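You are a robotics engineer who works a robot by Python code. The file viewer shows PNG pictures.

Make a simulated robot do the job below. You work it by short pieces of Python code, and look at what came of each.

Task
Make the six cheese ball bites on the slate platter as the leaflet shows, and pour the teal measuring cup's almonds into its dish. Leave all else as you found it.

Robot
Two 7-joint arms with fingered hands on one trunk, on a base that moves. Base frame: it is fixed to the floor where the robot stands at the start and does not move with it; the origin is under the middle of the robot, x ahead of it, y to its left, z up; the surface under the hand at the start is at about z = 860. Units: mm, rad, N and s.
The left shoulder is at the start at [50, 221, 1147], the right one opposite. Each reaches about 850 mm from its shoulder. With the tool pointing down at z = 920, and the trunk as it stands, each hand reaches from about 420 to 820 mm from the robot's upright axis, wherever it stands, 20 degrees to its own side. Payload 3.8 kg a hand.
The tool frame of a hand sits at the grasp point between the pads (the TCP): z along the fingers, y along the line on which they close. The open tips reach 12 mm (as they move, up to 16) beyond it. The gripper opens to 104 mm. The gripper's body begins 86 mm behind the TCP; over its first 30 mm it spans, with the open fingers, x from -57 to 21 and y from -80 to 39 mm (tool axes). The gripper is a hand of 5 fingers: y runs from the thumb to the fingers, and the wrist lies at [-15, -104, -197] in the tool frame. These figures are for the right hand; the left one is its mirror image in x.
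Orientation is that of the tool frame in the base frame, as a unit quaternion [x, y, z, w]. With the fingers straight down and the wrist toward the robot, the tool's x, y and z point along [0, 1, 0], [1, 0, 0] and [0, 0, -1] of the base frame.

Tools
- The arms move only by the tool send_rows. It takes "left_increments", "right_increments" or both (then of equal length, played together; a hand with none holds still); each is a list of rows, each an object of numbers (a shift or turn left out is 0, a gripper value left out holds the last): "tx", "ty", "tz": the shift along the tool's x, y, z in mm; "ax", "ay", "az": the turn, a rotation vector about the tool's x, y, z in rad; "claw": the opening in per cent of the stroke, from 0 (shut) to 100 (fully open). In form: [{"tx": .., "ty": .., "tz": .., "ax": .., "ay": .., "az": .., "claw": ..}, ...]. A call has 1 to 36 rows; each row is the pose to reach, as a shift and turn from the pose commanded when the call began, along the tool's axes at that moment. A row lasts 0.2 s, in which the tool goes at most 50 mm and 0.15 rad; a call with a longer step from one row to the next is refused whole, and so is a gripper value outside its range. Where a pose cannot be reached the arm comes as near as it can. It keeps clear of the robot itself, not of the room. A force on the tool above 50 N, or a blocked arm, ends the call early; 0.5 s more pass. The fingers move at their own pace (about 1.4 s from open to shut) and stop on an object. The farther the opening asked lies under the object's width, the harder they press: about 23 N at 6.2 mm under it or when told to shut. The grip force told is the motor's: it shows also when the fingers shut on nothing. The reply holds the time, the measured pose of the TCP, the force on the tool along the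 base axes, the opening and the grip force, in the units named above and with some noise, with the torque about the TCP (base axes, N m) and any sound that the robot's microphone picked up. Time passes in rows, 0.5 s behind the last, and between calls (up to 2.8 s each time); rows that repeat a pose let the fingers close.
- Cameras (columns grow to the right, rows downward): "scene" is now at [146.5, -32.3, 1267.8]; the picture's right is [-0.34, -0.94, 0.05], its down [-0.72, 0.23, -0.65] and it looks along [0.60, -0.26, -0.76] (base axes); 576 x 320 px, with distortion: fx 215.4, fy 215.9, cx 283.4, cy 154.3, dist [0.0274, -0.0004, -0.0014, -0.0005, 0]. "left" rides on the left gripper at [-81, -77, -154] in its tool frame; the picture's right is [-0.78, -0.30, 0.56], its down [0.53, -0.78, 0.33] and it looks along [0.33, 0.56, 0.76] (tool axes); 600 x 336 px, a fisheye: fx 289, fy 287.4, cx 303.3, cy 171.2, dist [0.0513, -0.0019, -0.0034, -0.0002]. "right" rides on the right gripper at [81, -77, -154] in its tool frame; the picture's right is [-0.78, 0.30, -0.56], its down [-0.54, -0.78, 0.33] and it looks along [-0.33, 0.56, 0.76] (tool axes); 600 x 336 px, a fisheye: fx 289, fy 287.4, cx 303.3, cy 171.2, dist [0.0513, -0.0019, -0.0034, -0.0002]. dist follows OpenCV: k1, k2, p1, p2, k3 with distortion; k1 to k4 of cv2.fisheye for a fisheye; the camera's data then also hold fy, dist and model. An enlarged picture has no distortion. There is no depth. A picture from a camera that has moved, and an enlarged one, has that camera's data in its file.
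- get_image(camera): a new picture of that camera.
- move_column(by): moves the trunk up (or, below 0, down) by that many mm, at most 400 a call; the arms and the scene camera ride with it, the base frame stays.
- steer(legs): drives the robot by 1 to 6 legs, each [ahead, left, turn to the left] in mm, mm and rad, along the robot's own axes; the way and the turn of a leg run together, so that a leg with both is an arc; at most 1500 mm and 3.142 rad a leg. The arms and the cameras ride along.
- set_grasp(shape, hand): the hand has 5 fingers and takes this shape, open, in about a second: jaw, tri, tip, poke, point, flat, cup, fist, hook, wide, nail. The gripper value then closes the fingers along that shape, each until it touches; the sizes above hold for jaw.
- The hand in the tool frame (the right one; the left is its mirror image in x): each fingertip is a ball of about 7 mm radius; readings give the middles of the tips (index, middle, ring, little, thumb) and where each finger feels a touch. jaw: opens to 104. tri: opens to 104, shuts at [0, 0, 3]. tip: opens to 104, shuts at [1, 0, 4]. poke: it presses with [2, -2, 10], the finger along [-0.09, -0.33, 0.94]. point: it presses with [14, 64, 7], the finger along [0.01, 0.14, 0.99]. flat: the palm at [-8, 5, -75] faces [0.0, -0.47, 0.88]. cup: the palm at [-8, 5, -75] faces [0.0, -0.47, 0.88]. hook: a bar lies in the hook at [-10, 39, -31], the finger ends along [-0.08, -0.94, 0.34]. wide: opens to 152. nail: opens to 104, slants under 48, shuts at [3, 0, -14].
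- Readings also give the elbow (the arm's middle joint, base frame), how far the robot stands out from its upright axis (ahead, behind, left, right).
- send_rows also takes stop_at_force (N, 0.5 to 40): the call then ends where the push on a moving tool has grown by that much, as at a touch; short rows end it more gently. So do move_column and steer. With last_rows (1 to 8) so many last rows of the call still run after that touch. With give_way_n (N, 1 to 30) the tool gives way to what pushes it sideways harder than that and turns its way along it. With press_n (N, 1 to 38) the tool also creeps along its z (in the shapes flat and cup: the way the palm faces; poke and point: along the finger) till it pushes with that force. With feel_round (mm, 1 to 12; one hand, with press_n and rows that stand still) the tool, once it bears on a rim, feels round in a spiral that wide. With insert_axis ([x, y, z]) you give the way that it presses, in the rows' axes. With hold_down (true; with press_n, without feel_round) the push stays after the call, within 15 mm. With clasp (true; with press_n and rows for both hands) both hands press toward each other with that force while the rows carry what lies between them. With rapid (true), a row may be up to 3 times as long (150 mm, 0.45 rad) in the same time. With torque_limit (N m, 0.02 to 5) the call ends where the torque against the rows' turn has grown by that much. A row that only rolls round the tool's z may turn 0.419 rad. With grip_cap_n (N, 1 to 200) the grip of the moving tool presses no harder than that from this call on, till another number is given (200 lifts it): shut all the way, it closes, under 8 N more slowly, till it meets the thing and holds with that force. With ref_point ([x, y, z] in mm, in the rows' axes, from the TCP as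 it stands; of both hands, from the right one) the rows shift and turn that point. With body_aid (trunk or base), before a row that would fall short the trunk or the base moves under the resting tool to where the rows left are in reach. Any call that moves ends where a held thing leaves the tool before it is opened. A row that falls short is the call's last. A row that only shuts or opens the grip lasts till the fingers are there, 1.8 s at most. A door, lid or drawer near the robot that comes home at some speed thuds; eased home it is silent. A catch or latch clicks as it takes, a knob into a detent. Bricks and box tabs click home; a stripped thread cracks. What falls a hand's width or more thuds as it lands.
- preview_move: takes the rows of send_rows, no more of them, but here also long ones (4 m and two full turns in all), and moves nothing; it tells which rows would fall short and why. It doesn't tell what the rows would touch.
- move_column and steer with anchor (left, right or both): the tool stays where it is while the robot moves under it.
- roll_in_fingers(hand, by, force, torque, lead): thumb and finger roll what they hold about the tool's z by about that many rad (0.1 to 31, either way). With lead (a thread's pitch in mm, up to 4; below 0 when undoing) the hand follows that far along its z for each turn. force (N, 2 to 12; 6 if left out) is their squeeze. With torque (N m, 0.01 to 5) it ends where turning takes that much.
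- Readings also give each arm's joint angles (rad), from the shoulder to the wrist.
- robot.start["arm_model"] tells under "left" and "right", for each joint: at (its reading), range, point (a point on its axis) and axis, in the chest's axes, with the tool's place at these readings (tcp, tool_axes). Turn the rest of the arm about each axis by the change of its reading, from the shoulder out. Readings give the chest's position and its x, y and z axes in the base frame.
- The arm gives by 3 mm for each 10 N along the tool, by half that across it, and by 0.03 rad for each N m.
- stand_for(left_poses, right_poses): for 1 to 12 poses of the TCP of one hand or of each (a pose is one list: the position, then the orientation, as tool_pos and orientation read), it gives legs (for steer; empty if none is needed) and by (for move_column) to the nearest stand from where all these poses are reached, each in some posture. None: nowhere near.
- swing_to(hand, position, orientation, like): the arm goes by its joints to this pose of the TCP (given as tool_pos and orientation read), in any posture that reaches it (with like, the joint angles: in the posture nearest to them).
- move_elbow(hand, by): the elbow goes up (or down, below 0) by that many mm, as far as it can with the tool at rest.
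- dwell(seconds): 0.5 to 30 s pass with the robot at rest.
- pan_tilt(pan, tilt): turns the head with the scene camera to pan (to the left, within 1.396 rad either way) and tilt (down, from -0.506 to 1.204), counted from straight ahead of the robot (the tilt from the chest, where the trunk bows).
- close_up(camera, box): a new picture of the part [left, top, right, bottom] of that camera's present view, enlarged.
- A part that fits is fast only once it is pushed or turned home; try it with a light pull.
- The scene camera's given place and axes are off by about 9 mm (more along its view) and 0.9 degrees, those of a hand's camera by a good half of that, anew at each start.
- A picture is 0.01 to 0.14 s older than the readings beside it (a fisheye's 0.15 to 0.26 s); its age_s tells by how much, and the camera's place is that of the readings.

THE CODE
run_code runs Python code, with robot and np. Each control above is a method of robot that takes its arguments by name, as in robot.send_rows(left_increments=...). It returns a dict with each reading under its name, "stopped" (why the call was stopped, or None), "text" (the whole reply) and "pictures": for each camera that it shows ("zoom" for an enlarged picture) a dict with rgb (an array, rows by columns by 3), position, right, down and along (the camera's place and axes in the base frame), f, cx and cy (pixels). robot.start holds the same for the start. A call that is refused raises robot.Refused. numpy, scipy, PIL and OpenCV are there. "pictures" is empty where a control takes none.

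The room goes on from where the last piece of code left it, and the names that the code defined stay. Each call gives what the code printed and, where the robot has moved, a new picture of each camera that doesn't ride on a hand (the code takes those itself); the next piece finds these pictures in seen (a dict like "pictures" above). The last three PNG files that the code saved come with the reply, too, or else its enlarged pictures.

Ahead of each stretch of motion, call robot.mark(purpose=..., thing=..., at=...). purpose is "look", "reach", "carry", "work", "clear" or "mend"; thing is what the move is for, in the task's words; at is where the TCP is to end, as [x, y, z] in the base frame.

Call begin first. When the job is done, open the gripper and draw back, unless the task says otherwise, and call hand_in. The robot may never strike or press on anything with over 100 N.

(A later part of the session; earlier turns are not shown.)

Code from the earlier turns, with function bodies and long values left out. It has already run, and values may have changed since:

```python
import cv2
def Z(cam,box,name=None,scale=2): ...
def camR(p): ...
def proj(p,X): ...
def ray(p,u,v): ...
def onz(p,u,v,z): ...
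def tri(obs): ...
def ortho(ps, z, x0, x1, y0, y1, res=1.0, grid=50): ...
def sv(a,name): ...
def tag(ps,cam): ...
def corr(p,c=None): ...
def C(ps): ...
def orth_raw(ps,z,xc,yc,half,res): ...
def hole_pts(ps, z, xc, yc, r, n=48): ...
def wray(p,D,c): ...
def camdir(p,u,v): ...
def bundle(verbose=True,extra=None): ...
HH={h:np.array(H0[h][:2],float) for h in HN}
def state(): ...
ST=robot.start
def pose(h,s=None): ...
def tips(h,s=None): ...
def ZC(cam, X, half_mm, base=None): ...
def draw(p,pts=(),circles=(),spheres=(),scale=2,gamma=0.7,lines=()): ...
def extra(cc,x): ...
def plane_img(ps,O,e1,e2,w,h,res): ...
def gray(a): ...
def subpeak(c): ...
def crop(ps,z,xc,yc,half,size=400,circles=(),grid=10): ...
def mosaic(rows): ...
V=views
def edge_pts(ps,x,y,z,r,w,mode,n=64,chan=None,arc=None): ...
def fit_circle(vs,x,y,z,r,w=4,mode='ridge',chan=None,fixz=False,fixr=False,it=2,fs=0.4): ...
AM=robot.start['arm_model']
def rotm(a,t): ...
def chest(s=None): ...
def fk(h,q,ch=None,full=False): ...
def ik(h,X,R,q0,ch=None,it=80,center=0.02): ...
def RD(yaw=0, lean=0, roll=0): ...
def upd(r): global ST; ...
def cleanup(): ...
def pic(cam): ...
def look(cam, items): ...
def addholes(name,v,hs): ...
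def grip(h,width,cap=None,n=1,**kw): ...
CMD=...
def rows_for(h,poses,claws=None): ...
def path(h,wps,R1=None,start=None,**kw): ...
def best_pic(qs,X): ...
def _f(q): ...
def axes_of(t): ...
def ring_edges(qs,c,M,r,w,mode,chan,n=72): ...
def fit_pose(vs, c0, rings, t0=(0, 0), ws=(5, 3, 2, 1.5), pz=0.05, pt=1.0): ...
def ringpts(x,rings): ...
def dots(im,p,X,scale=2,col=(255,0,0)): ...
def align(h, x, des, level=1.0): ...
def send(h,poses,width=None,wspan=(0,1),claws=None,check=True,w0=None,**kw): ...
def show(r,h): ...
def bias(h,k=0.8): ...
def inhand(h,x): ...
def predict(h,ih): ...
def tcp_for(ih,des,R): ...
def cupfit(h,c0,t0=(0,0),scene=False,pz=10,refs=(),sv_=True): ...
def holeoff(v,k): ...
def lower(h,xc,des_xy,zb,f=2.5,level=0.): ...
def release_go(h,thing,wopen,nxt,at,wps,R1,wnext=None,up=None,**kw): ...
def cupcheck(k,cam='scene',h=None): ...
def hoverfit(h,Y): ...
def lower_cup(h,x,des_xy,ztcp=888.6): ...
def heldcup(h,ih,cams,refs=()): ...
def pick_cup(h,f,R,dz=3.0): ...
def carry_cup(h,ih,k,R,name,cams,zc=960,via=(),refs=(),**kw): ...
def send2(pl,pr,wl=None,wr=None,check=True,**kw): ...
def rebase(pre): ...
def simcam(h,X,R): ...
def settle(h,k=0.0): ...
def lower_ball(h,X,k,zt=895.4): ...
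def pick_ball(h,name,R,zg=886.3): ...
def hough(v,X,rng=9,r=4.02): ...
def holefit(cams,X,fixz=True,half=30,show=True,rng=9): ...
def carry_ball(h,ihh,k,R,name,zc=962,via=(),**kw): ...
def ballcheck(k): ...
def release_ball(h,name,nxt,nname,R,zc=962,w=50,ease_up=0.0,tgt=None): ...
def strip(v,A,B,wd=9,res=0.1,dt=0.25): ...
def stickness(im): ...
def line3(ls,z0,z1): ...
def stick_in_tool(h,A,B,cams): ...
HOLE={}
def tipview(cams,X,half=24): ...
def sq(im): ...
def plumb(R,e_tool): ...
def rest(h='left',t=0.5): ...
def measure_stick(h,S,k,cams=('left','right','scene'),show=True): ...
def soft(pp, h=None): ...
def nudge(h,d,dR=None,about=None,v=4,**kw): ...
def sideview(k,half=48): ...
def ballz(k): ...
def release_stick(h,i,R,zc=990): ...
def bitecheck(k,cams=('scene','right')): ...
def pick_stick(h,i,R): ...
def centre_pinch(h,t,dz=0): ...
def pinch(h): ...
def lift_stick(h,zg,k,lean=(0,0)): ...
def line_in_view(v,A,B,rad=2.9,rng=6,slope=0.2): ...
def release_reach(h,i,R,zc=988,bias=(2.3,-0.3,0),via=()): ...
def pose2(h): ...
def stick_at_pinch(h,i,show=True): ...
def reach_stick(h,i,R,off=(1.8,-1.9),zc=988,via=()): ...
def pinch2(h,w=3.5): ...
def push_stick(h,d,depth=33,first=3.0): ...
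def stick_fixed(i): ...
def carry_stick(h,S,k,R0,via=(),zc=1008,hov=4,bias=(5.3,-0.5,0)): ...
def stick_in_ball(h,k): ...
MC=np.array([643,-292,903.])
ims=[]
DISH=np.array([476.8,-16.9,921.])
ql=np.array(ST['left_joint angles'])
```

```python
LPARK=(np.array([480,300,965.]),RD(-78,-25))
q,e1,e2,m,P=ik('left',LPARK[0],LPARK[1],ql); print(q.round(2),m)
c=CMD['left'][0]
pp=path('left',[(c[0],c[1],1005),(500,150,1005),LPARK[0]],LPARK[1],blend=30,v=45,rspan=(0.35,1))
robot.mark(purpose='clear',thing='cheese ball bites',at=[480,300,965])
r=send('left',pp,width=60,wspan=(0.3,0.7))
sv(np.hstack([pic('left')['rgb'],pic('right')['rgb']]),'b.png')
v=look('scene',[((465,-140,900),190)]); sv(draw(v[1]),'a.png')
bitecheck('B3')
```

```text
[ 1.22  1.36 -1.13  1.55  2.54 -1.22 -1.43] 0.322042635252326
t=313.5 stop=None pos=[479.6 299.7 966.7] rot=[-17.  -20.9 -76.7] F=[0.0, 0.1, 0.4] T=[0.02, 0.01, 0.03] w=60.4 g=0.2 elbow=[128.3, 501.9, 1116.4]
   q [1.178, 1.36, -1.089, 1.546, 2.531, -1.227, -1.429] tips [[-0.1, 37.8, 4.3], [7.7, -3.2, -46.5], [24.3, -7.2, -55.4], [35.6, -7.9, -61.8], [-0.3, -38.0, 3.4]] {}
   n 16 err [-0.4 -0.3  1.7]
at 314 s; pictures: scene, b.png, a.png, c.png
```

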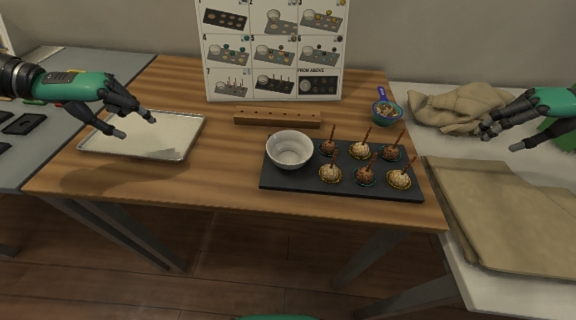

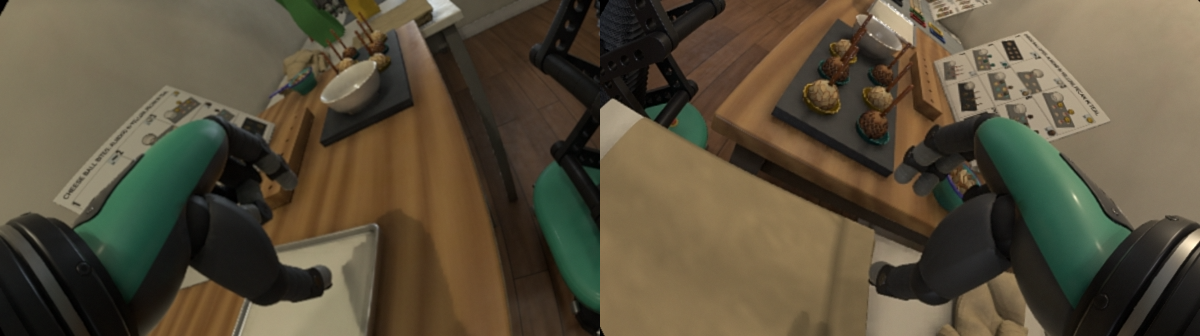

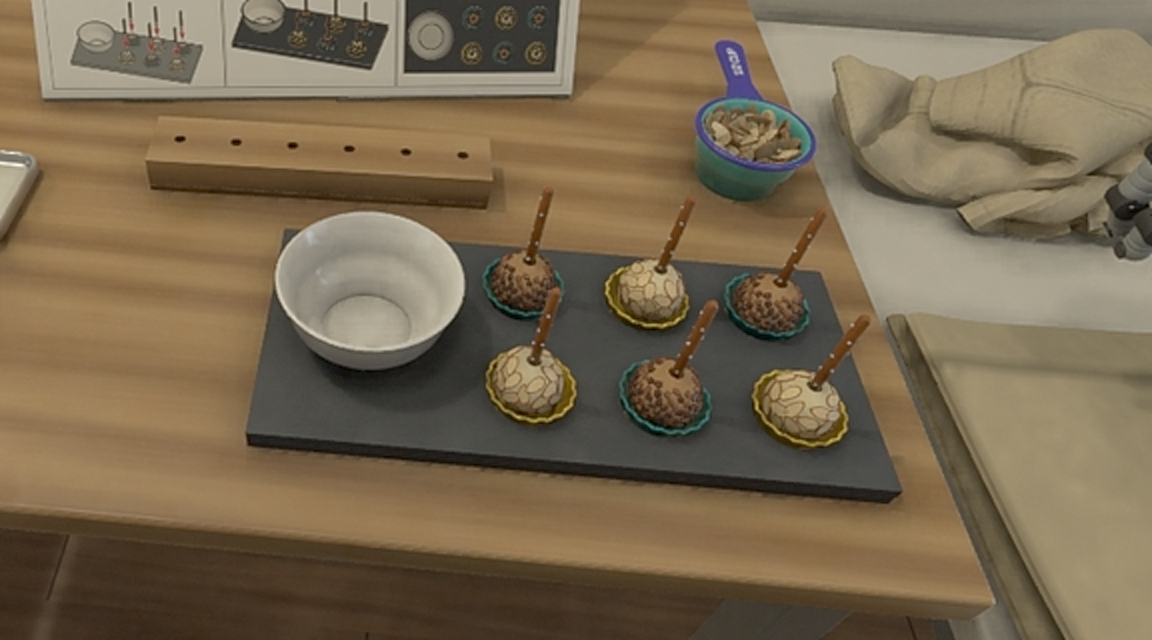

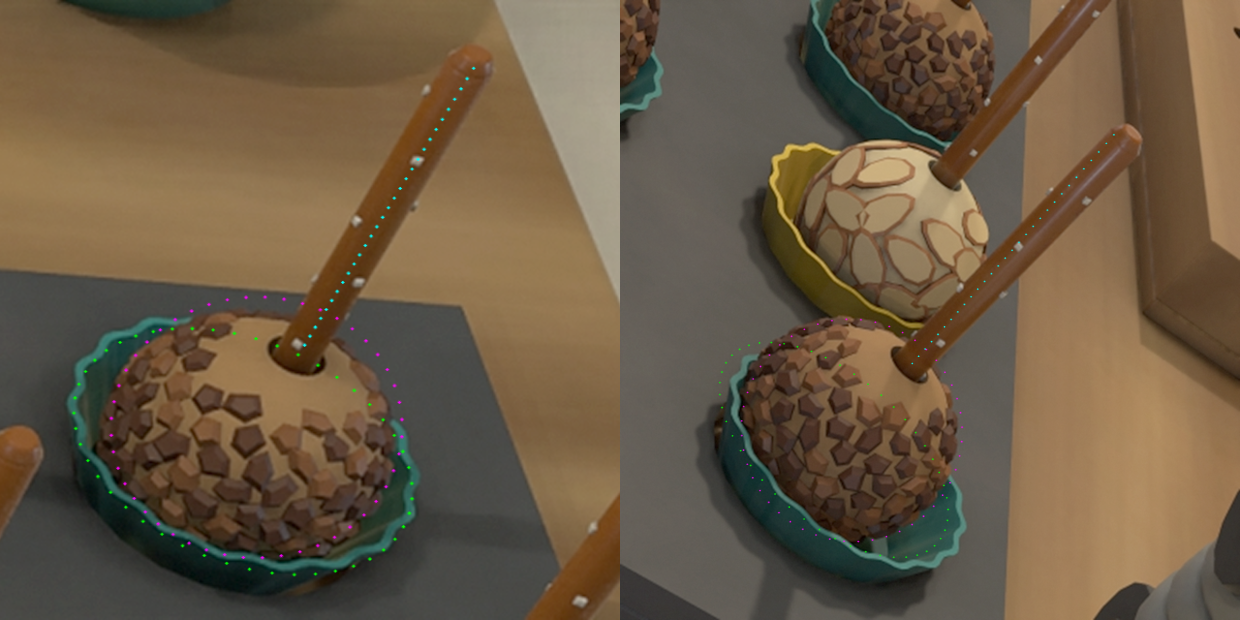

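```python
def bite_measure(k,cams=('scene','right','left')):
    ls,vs=stick_in_tool('left',HOLE[k]+[0,0,5],HOLE[k]+[0,0,48],cams)
    for l in ls:
        if l['cam']=='right': l['o']=l['o']+np.array([-2.4,1.3,1.0])
    use=[l for l in ls if l['cam']!='left' and l['sc']>1.0]
    A,B=line3(use,906,956); print(k,'base off recess',(A[:2]-HH[k]).round(1),'lean',np.degrees((B-A)[:2]/50).round(1)); cleanup(); return A,B
BITE={k:bite_measure(k,('scene','right')) for k in ('F1','F2','F3','B1','B2','B3')}
ims=[]
for c in ('scene','right'):
    v=look(c,[((*HH['B3'],885),34)]); ims.append(sq(draw(v[1])))
v=look('left',[((480,-170,910),75)]); ims.append(sq(draw(v[1])))
sv(np.hstack(ims),'c.png')
```

```text
[('scene', np.float64(-0.1), np.float64(-0.004), np.float64(1.61)), ('right', np.float64(-1.9), np.float64(0.008), np.float64(1.22))]
F1 base off recess [0.7 2.3] lean [-0.5 -0.1]
[('scene', np.float64(-0.3), np.float64(-0.004), np.float64(1.72)), ('right', np.float64(-1.6), np.float64(0.004), np.float64(1.06))]
F2 base off recess [0.3 0.1] lean [-0.2 -0.1]
[('scene', np.float64(0.1), np.float64(0.004), np.float64(1.63)), ('right', np.float64(-2.5), np.float64(-0.004), np.float64(1.31))]
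F3 base off recess [-0.8  1.5] lean [0.2 0.1]
[('scene', np.float64(-0.0), np.float64(0.0), np.float64(1.49)), ('right', np.float64(-2.7), np.float64(0.004), np.float64(1.61))]
B1 base off recess [-0.1  0.9] lean [-0.2  0.1]
[('scene', np.float64(0.2), np.float64(0.004), np.float64(1.46)), ('right', np.float64(-3.0), np.float64(0.004), np.float64(1.59))]
B2 base off recess [ 0.9 -3.1] lean [-0.1  0.3]
[('scene', np.float64(-0.7), np.float64(0.012), np.float64(1.53)), ('right', np.float64(-2.6), np.float64(-0.036), np.float64(1.58))]
B3 base off recess [-2.3  1.9] lean [ 2.  -0.6]
at 314 s; pictures: c.png
```

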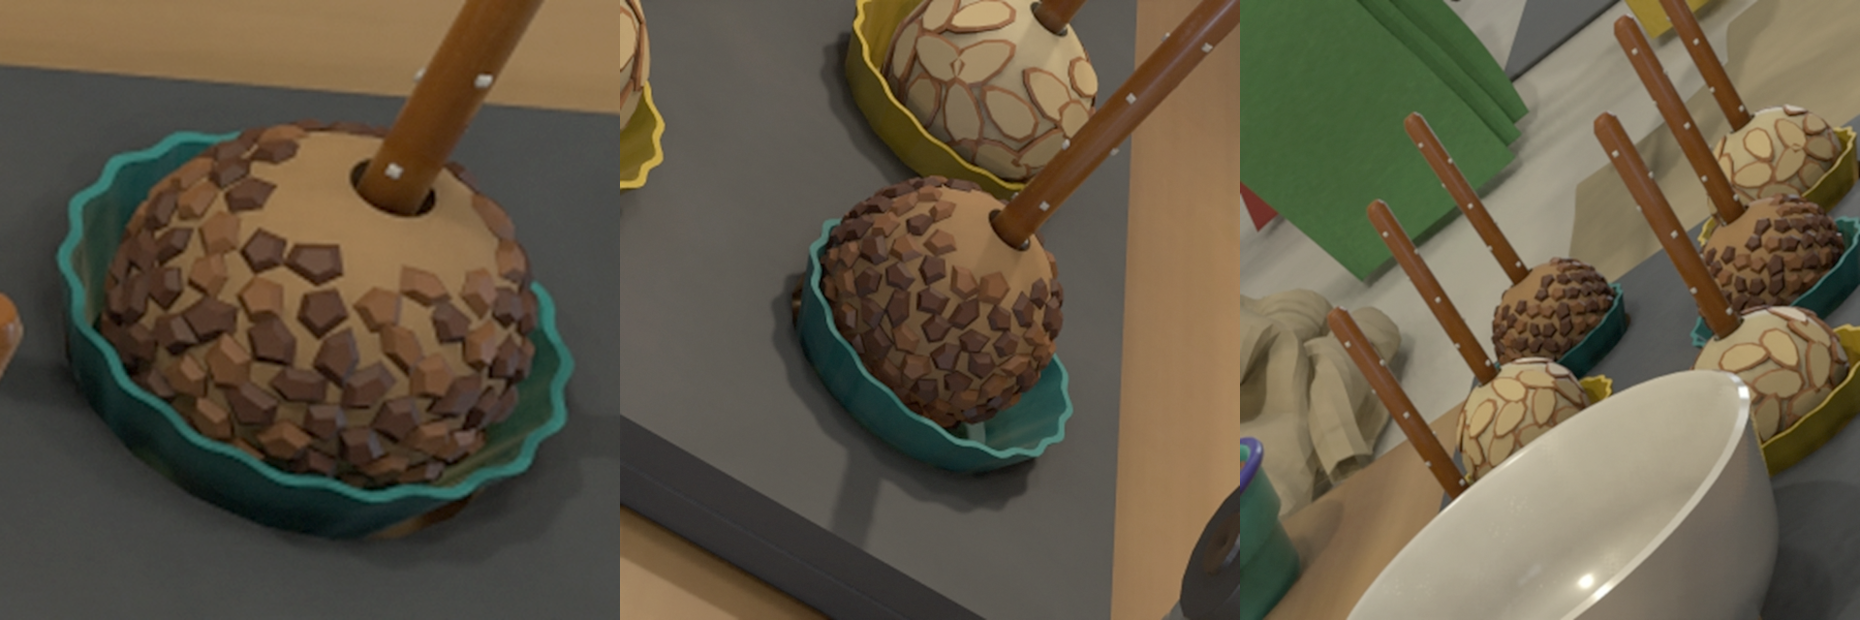

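```python
ims=[]
for k in ('B3','B2'):
    vs=[look(c,[((*HH[k],880),36)]) for c in ('scene','right')]
    # shift the right camera by its known bias
    for p_ in vs[1]: p_['position']=p_['position']+np.array([-2.4,1.5,1.0])
    chan=[0,1,0] if k=='B3' else [1,1,0]
    ring=[(14.5,24.1,'ridge',chan)]
    x,inl=fit_pose(vs,(*HH[k],868.8),ring,ws=(3,2,1.5),pz=0.3,pt=0.5)
    top=x[:3]+axes_of(x[3:])[:,2]*14.5
    print(k,'bottom off',(x[:3]-[*HH[k],868.8]).round(1),'tilt',np.degrees(x[3:]).round(1),'rim centre off',(top-[*HH[k],883.3]).round(1),inl)
    for v in vs: ims.append(cv2.resize(sq(dots(draw(v[1],scale=1.5),v[1],ringpts(x,ring),scale=1.5)),(470,470)))
sv(np.hstack(ims),'c.png'); cleanup()
```

```text
B3 bottom off [0.1 0.4 1.9] tilt [-0.2  0.1] rim centre off [0.1 0.4 1.9] [(117, 141)]
B2 bottom off [-1.6 -0.9  1.6] tilt [-0.6  1. ] rim centre off [-1.3 -0.7  1.6] [(96, 129)]
at 314 s; pictures: c.png
```

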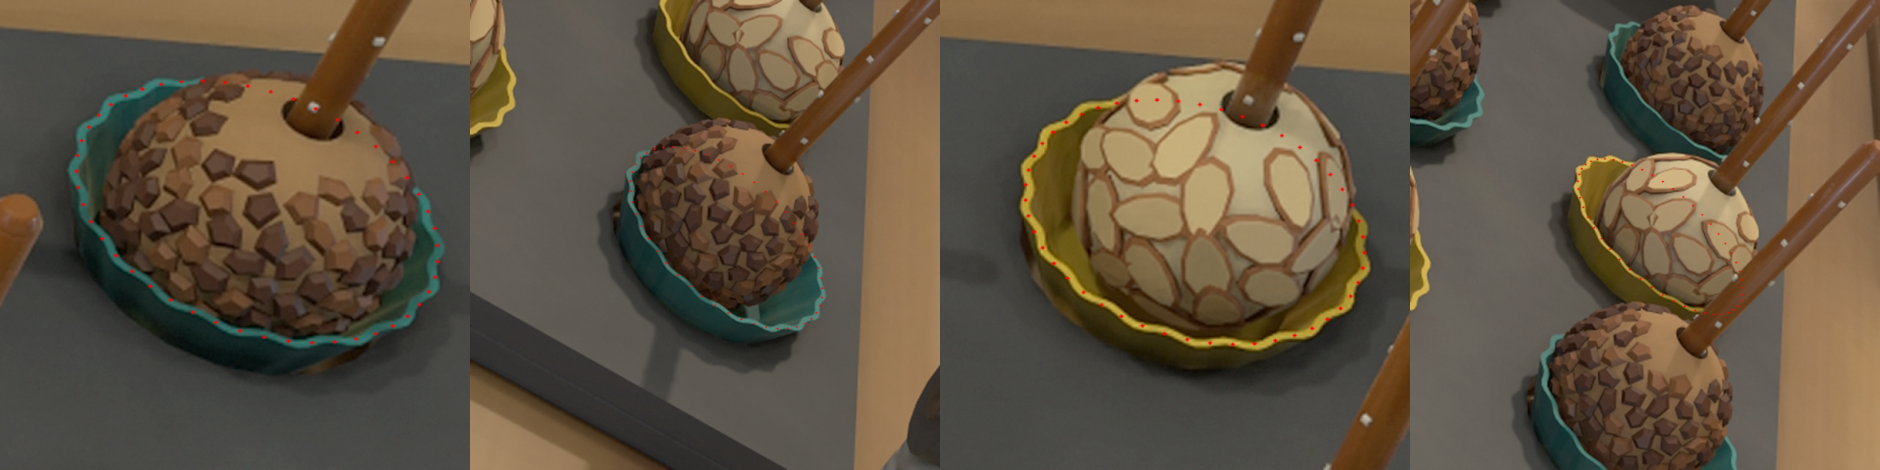

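```python
vsc=look('scene',[(MC+[10,0,-15],70),(pose('right')[0]+[0,-30,20],70)])
vl=look('left',[(MC+[10,0,-15],90),(pose('right')[0]+[0,-30,20],90)])
vr=look('right',[(MC+[0,0,-15],70),(pose('right')[0]+pose('right')[1].apply([-20,10,-30]),60)])
sv(np.hstack([sq(draw(v[1],circles=[(MC,41.5)])) for v in (vsc,vl,vr)]),'a.png')
sv(np.hstack([sq(draw(v[2],spheres=[(x,7) for x in tips('right')])) for v in (vsc,vl,vr) if len(v)>2]),'b.png')
print([len(v) for v in (vsc,vl,vr)])
```

```text
[3, 3, 3]
at 314 s; pictures: a.png, b.png
```

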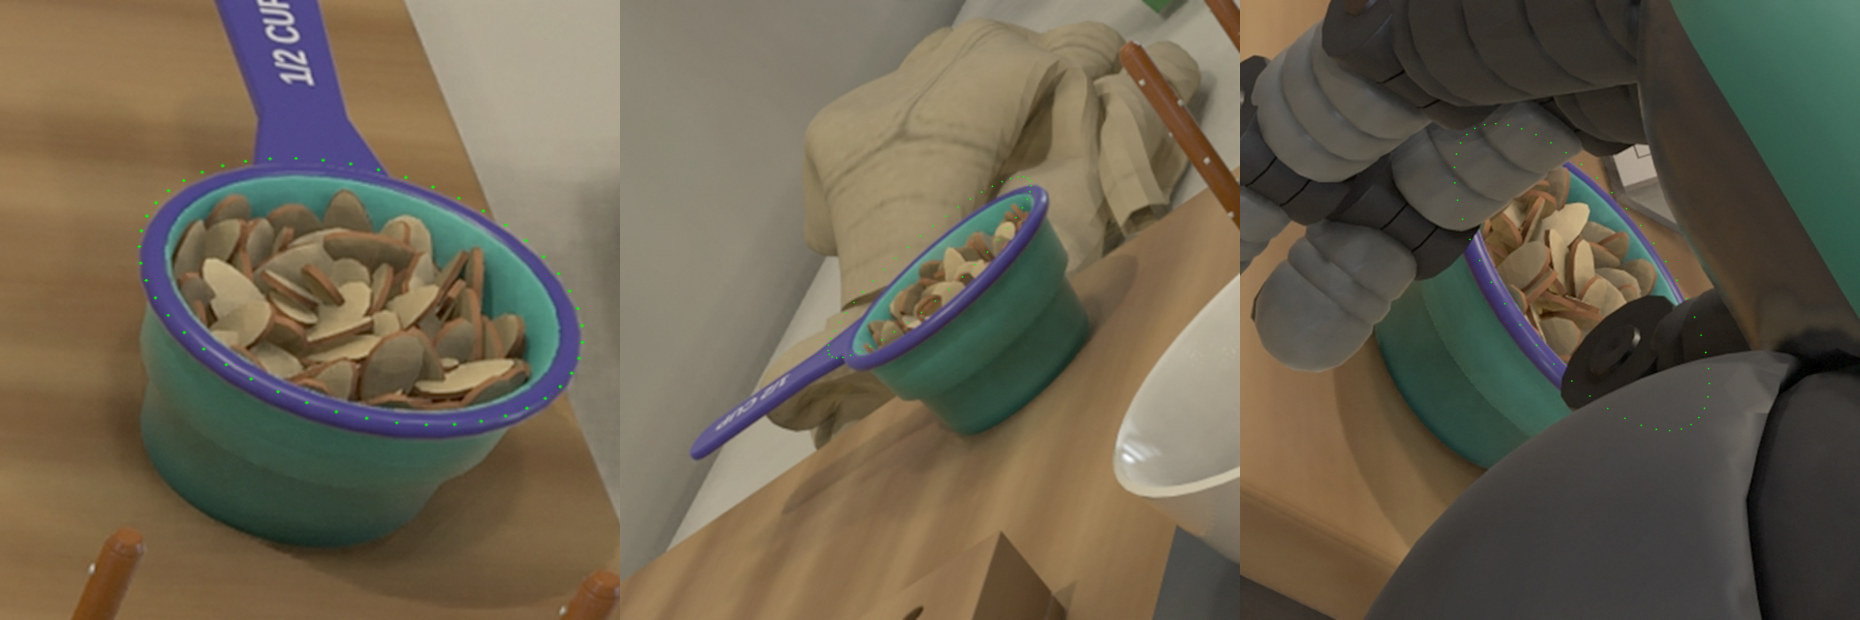

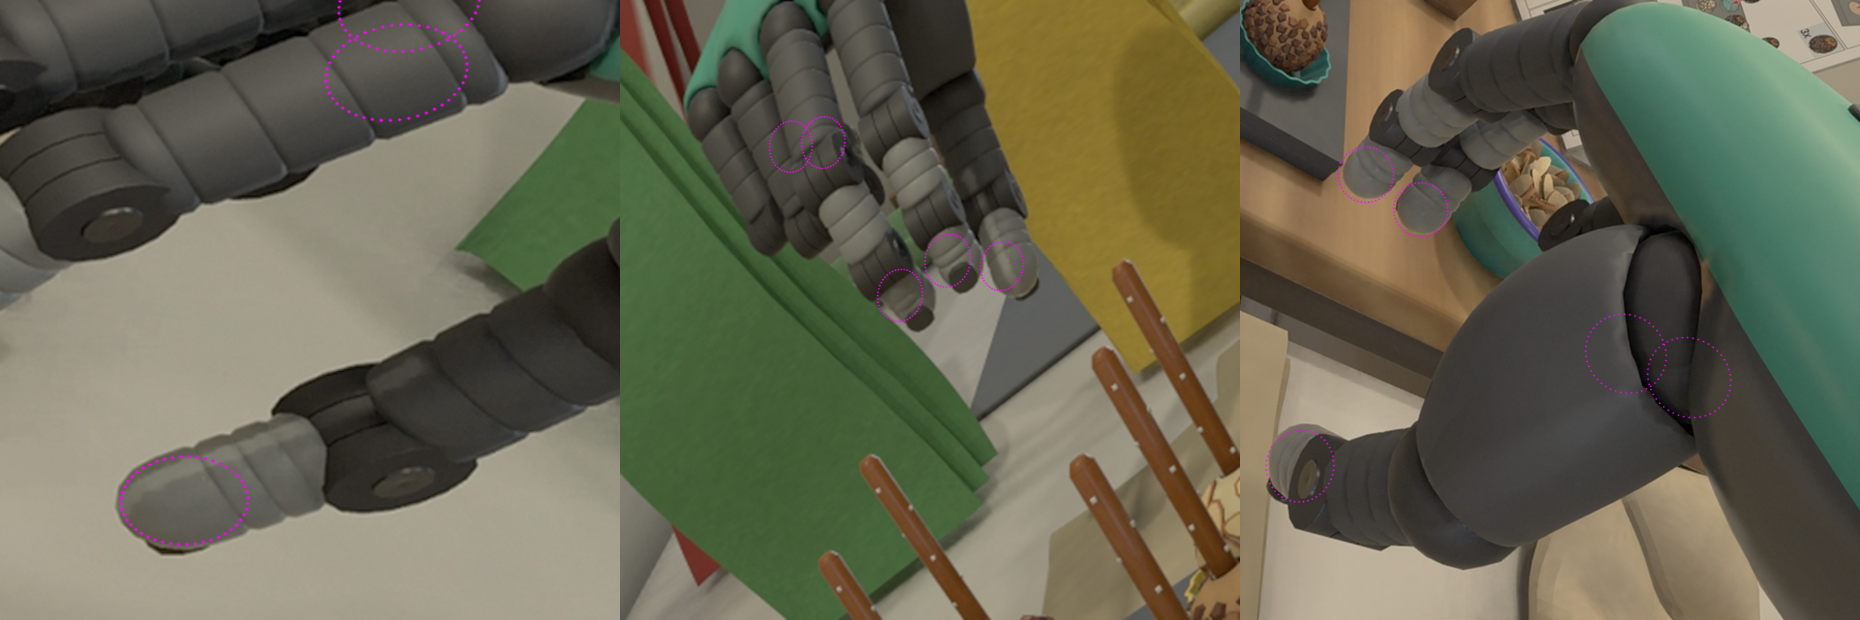

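```python
pR,RR=pose('right'); pL,RL=pose('left')
h1=look('left',[(pR+RR.apply([-20,10,-35]),62)]); h2=look('scene',[(pR+RR.apply([-20,10,-35]),50)])
h3=look('scene',[(pL+RL.apply([20,10,-35]),55)]); h4=look('right',[(pL+RL.apply([20,10,-35]),62)])
def grid(p,s=1.0):
    im=draw(p,scale=s); 
    for x in range(0,im.shape[1],100): cv2.putText(im,str(x),(x,12),0,0.4,(255,255,0),1); cv2.line(im,(x,0),(x,6),(255,255,0),1)
    for y in range(0,im.shape[0],100): cv2.putText(im,str(y),(0,y+4),0,0.4,(255,255,0),1); cv2.line(im,(0,y),(6,y),(255,255,0),1)
    return im
print([x[1]['rgb'].shape for x in (h1,h2,h3,h4) if len(x)>1])
sv(grid(h1[1],2),'a.png'); sv(grid(h2[1],2),'b.png'); sv(grid(h3[1],2),'c.png')
```

```text
[(600, 600, 3), (320, 576, 3), (320, 576, 3)]
at 314 s; pictures: a.png, b.png, c.png
```

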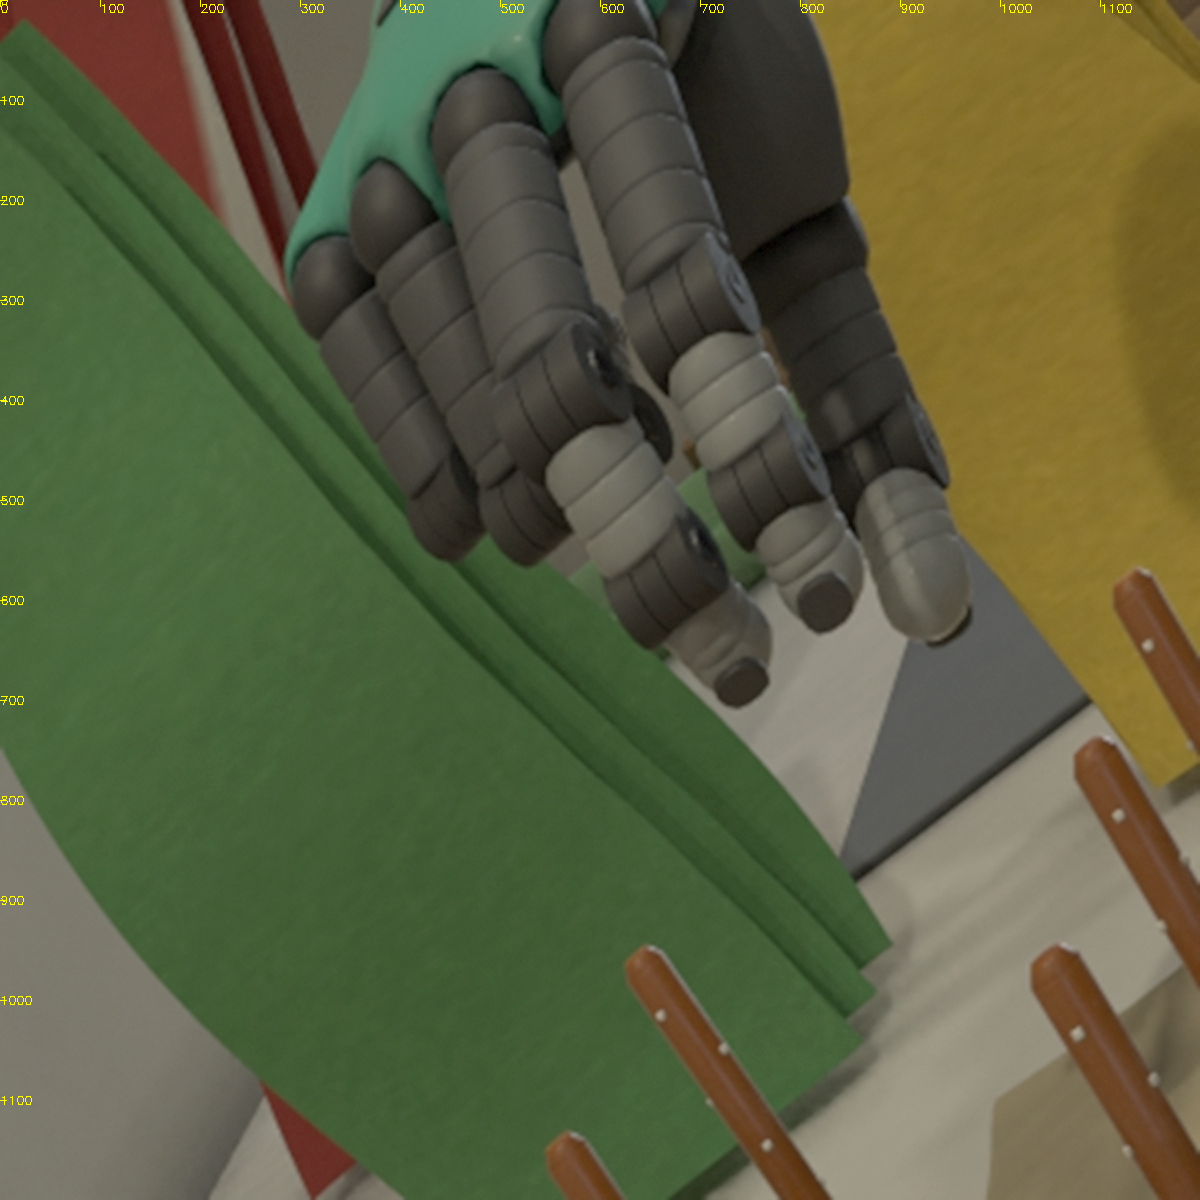

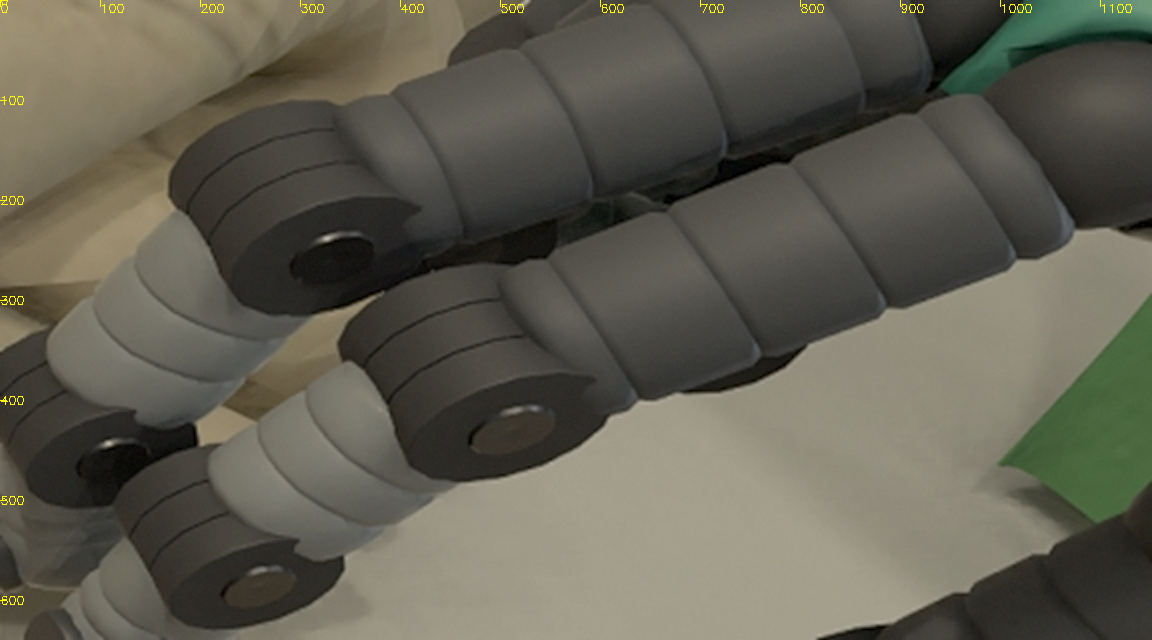

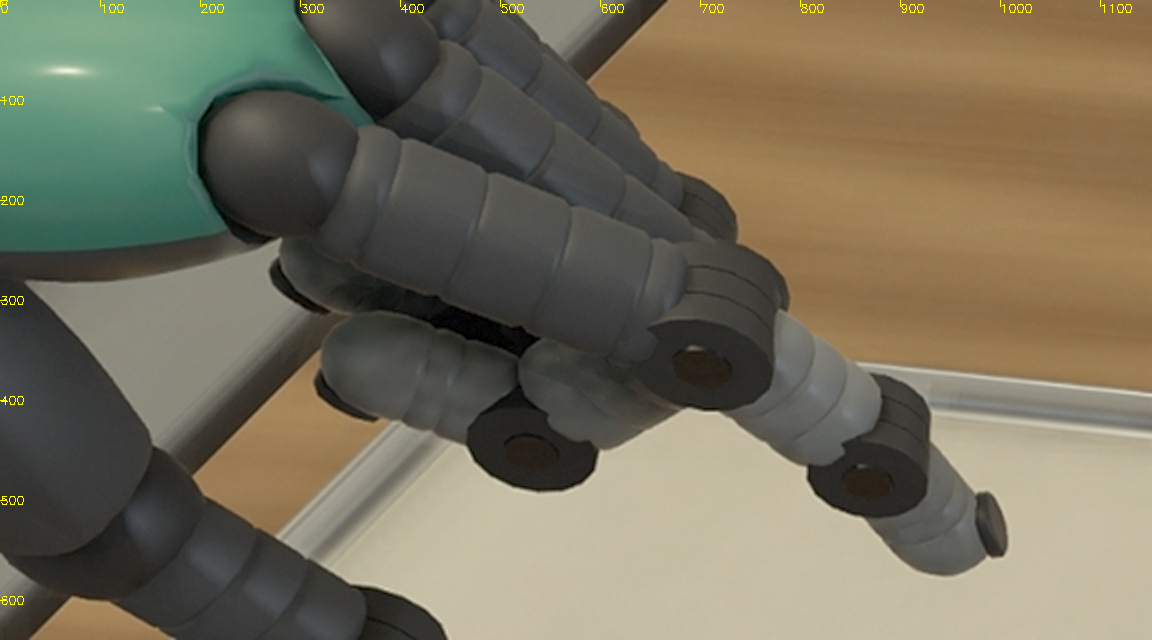

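```python
def tray(p,u,v,P,R,mir):
    q=corr(p); o=R.inv().apply(q['position']-P); d=R.inv().apply(ray(q,u/2,v/2)); m=np.array([mir,1,1]); return o*m,d*m
def near(o,d,X): return o+d*((X-o)@d)/(d@d)
tr=np.array(ST['right_fingertips']); tl=np.array(ST['left_fingertips'])*[-1,1,1]
a1=np.mean([X-near(*tray(h1[1],*uv,pR,RR,1),X) for uv,X in (((812,570),tr[0]),((725,645),tr[1]),((917,580),tr[4]))],0)
a3=np.mean([X-near(*tray(h3[1],*uv,pL,RL,-1),X) for uv,X in (((935,528),tl[0]),((368,362),tl[1]))],0)
print(a1.round(1),a3.round(1))
def tt(uv1,uv3):
    A=np.zeros((3,3)); b=np.zeros(3); L=[]
    for (o,d),a in ((tray(h1[1],*uv1,pR,RR,1),a1),(tray(h3[1],*uv3,pL,RL,-1),a3)):
        d=d/np.linalg.norm(d); M=np.eye(3)-np.outer(d,d); A+=M; b+=M@(o+a); L.append((o+a,d))
    X=np.linalg.solve(A,b); return X.round(1),[round(np.linalg.norm(X-near(o,d,X)),1) for o,d in L]
print('iMCP',tt((605,35),(278,165))); print('mMCP',tt((485,115),(365,45)))
print('rPIP',tt((527,515),(685,228))); print('lPIP',tt((447,515),(590,150)))
def onx(view,uv,x):
    o,d=tray(h3[1],*uv,pL,RL,-1) if view==3 else tray(h1[1],*uv,pR,RR,1); o=o+(a3 if view==3 else a1); return (o+d*(x-o[0])/d[0]).round(1)
def ony(uv,y):
    o,d=tray(h1[1],*uv,pR,RR,1); o=o+a1; return (o+d*(y-o[1])/d[1]).round(1)
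print('iPIP',onx(3,(702,366),10),'iDIP',onx(3,(867,481),8),'mDIP',onx(3,(531,452),-1.5))
for y in (15,25,35): print(y,'rMCP',ony((400,210),y),'lMCP',ony((335,285),y),'rPIP',ony((527,515),y),'lPIP',ony((447,515),y))
print(tr,tl)
```

```text
[-2.3  1.1 -2. ] [-1.2  1.5  0.3]
iMCP (array([ 13.3,  31. , -78.1]), [np.float64(0.6), np.float64(0.6)])
mMCP (array([ -6. ,  38.2, -79. ]), [np.float64(0.4), np.float64(0.4)])
rPIP (array([-32.7,  26.7, -32.6]), [np.float64(0.8), np.float64(0.8)])
lPIP (array([-48.7,  15.8, -42.6]), [np.float64(0.2), np.float64(0.2)])
iPIP [ 10.   43.2 -33.4] iDIP [ 8.  43.1 -8.8] mDIP [ -1.5   5.6 -29.9]
15 rMCP [-33.4  15.  -83.3] lMCP [-48.8  15.  -81.5] rPIP [-36.6  15.  -34.5] lPIP [-48.9  15.  -42.6]
25 rMCP [-29.6  25.  -80.5] lMCP [-44.8  25.  -78.7] rPIP [-32.7  25.  -32.3] lPIP [-44.9  25.  -40.3]
35 rMCP [-25.7  35.  -77.7] lMCP [-40.7  35.  -75.9] rPIP [-28.8  35.  -30.1] lPIP [-40.8  35.  -38. ]
[[  8.8  34.5   4.1]
 [ -9.1  34.7   3.5]
 [-25.6  -7.6 -55.7]
 [-36.   -8.1 -61.4]
 [ -0.2 -36.3   3.2]] [[  0.1  37.8   4.3]
 [ -7.7  -3.2 -46.5]
 [-24.3  -7.2 -55.4]
 [-35.6  -7.9 -61.8]
 [  0.3 -38.    3.4]]
at 314 s; pictures: none, as the robot has not moved
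```

```python
cs=look('scene',[(MC+[5,0,-20],50)]); cl=look('left',[(MC+[5,0,-22],52)])
for z in (899,901,903):
    print(z,fit_circle([C(cs)],643,-292,z,39,w=3,mode='ridge',chan=[0,-1,1],fixz=True))
print('bottom',fit_circle([C(cs)],643,-292,862,29,w=3,mode='edge',fixz=True))
im,t,s,e,n,o=strip(cl,np.array([643,-292,850.]),np.array([643,-292,915.]),wd=55,dt=0.1)
im=np.ascontiguousarray((255*(im/255.)**0.6).astype(np.uint8)[::-1]); print(im.shape,n)
for z in range(850,916,5): y=int((915-z)*10); cv2.line(im,(0,y),(12,y),(255,255,0),1); cv2.putText(im,str(z),(14,y+4),0,0.4,(255,255,0),1); im[min(y,im.shape[0]-1),::20]=(255,255,0)
for x in range(-50,51,10): cv2.putText(im,str(x),(550+x*10-8,12),0,0.4,(255,255,0),1); im[::10,550+x*10]=(255,255,0)
sv(im,'a.png'); print(cl[0]['position'])
sv(draw(cs[1],circles=[((643,-292,901),41.5),((643,-292,901),36.5),((643,-292,861),29)]),'b.png')
```

```text
899 (array([ 642.91, -291.72,  899.  ,   38.56]), 20, 52)
901 (array([ 643.31, -291.67,  901.  ,   38.95]), 23, 55)
903 (array([ 643.99, -291.95,  903.  ,   38.23]), 20, 54)
bottom (array([ 643.27, -292.57,  862.  ,   28.67]), 27, 63)
(650, 1101, 3) [ 0.9326  0.3608 -0.    ]
[ 370.9  415.8 1071.7]
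at 314 s; pictures: a.png, b.png
```

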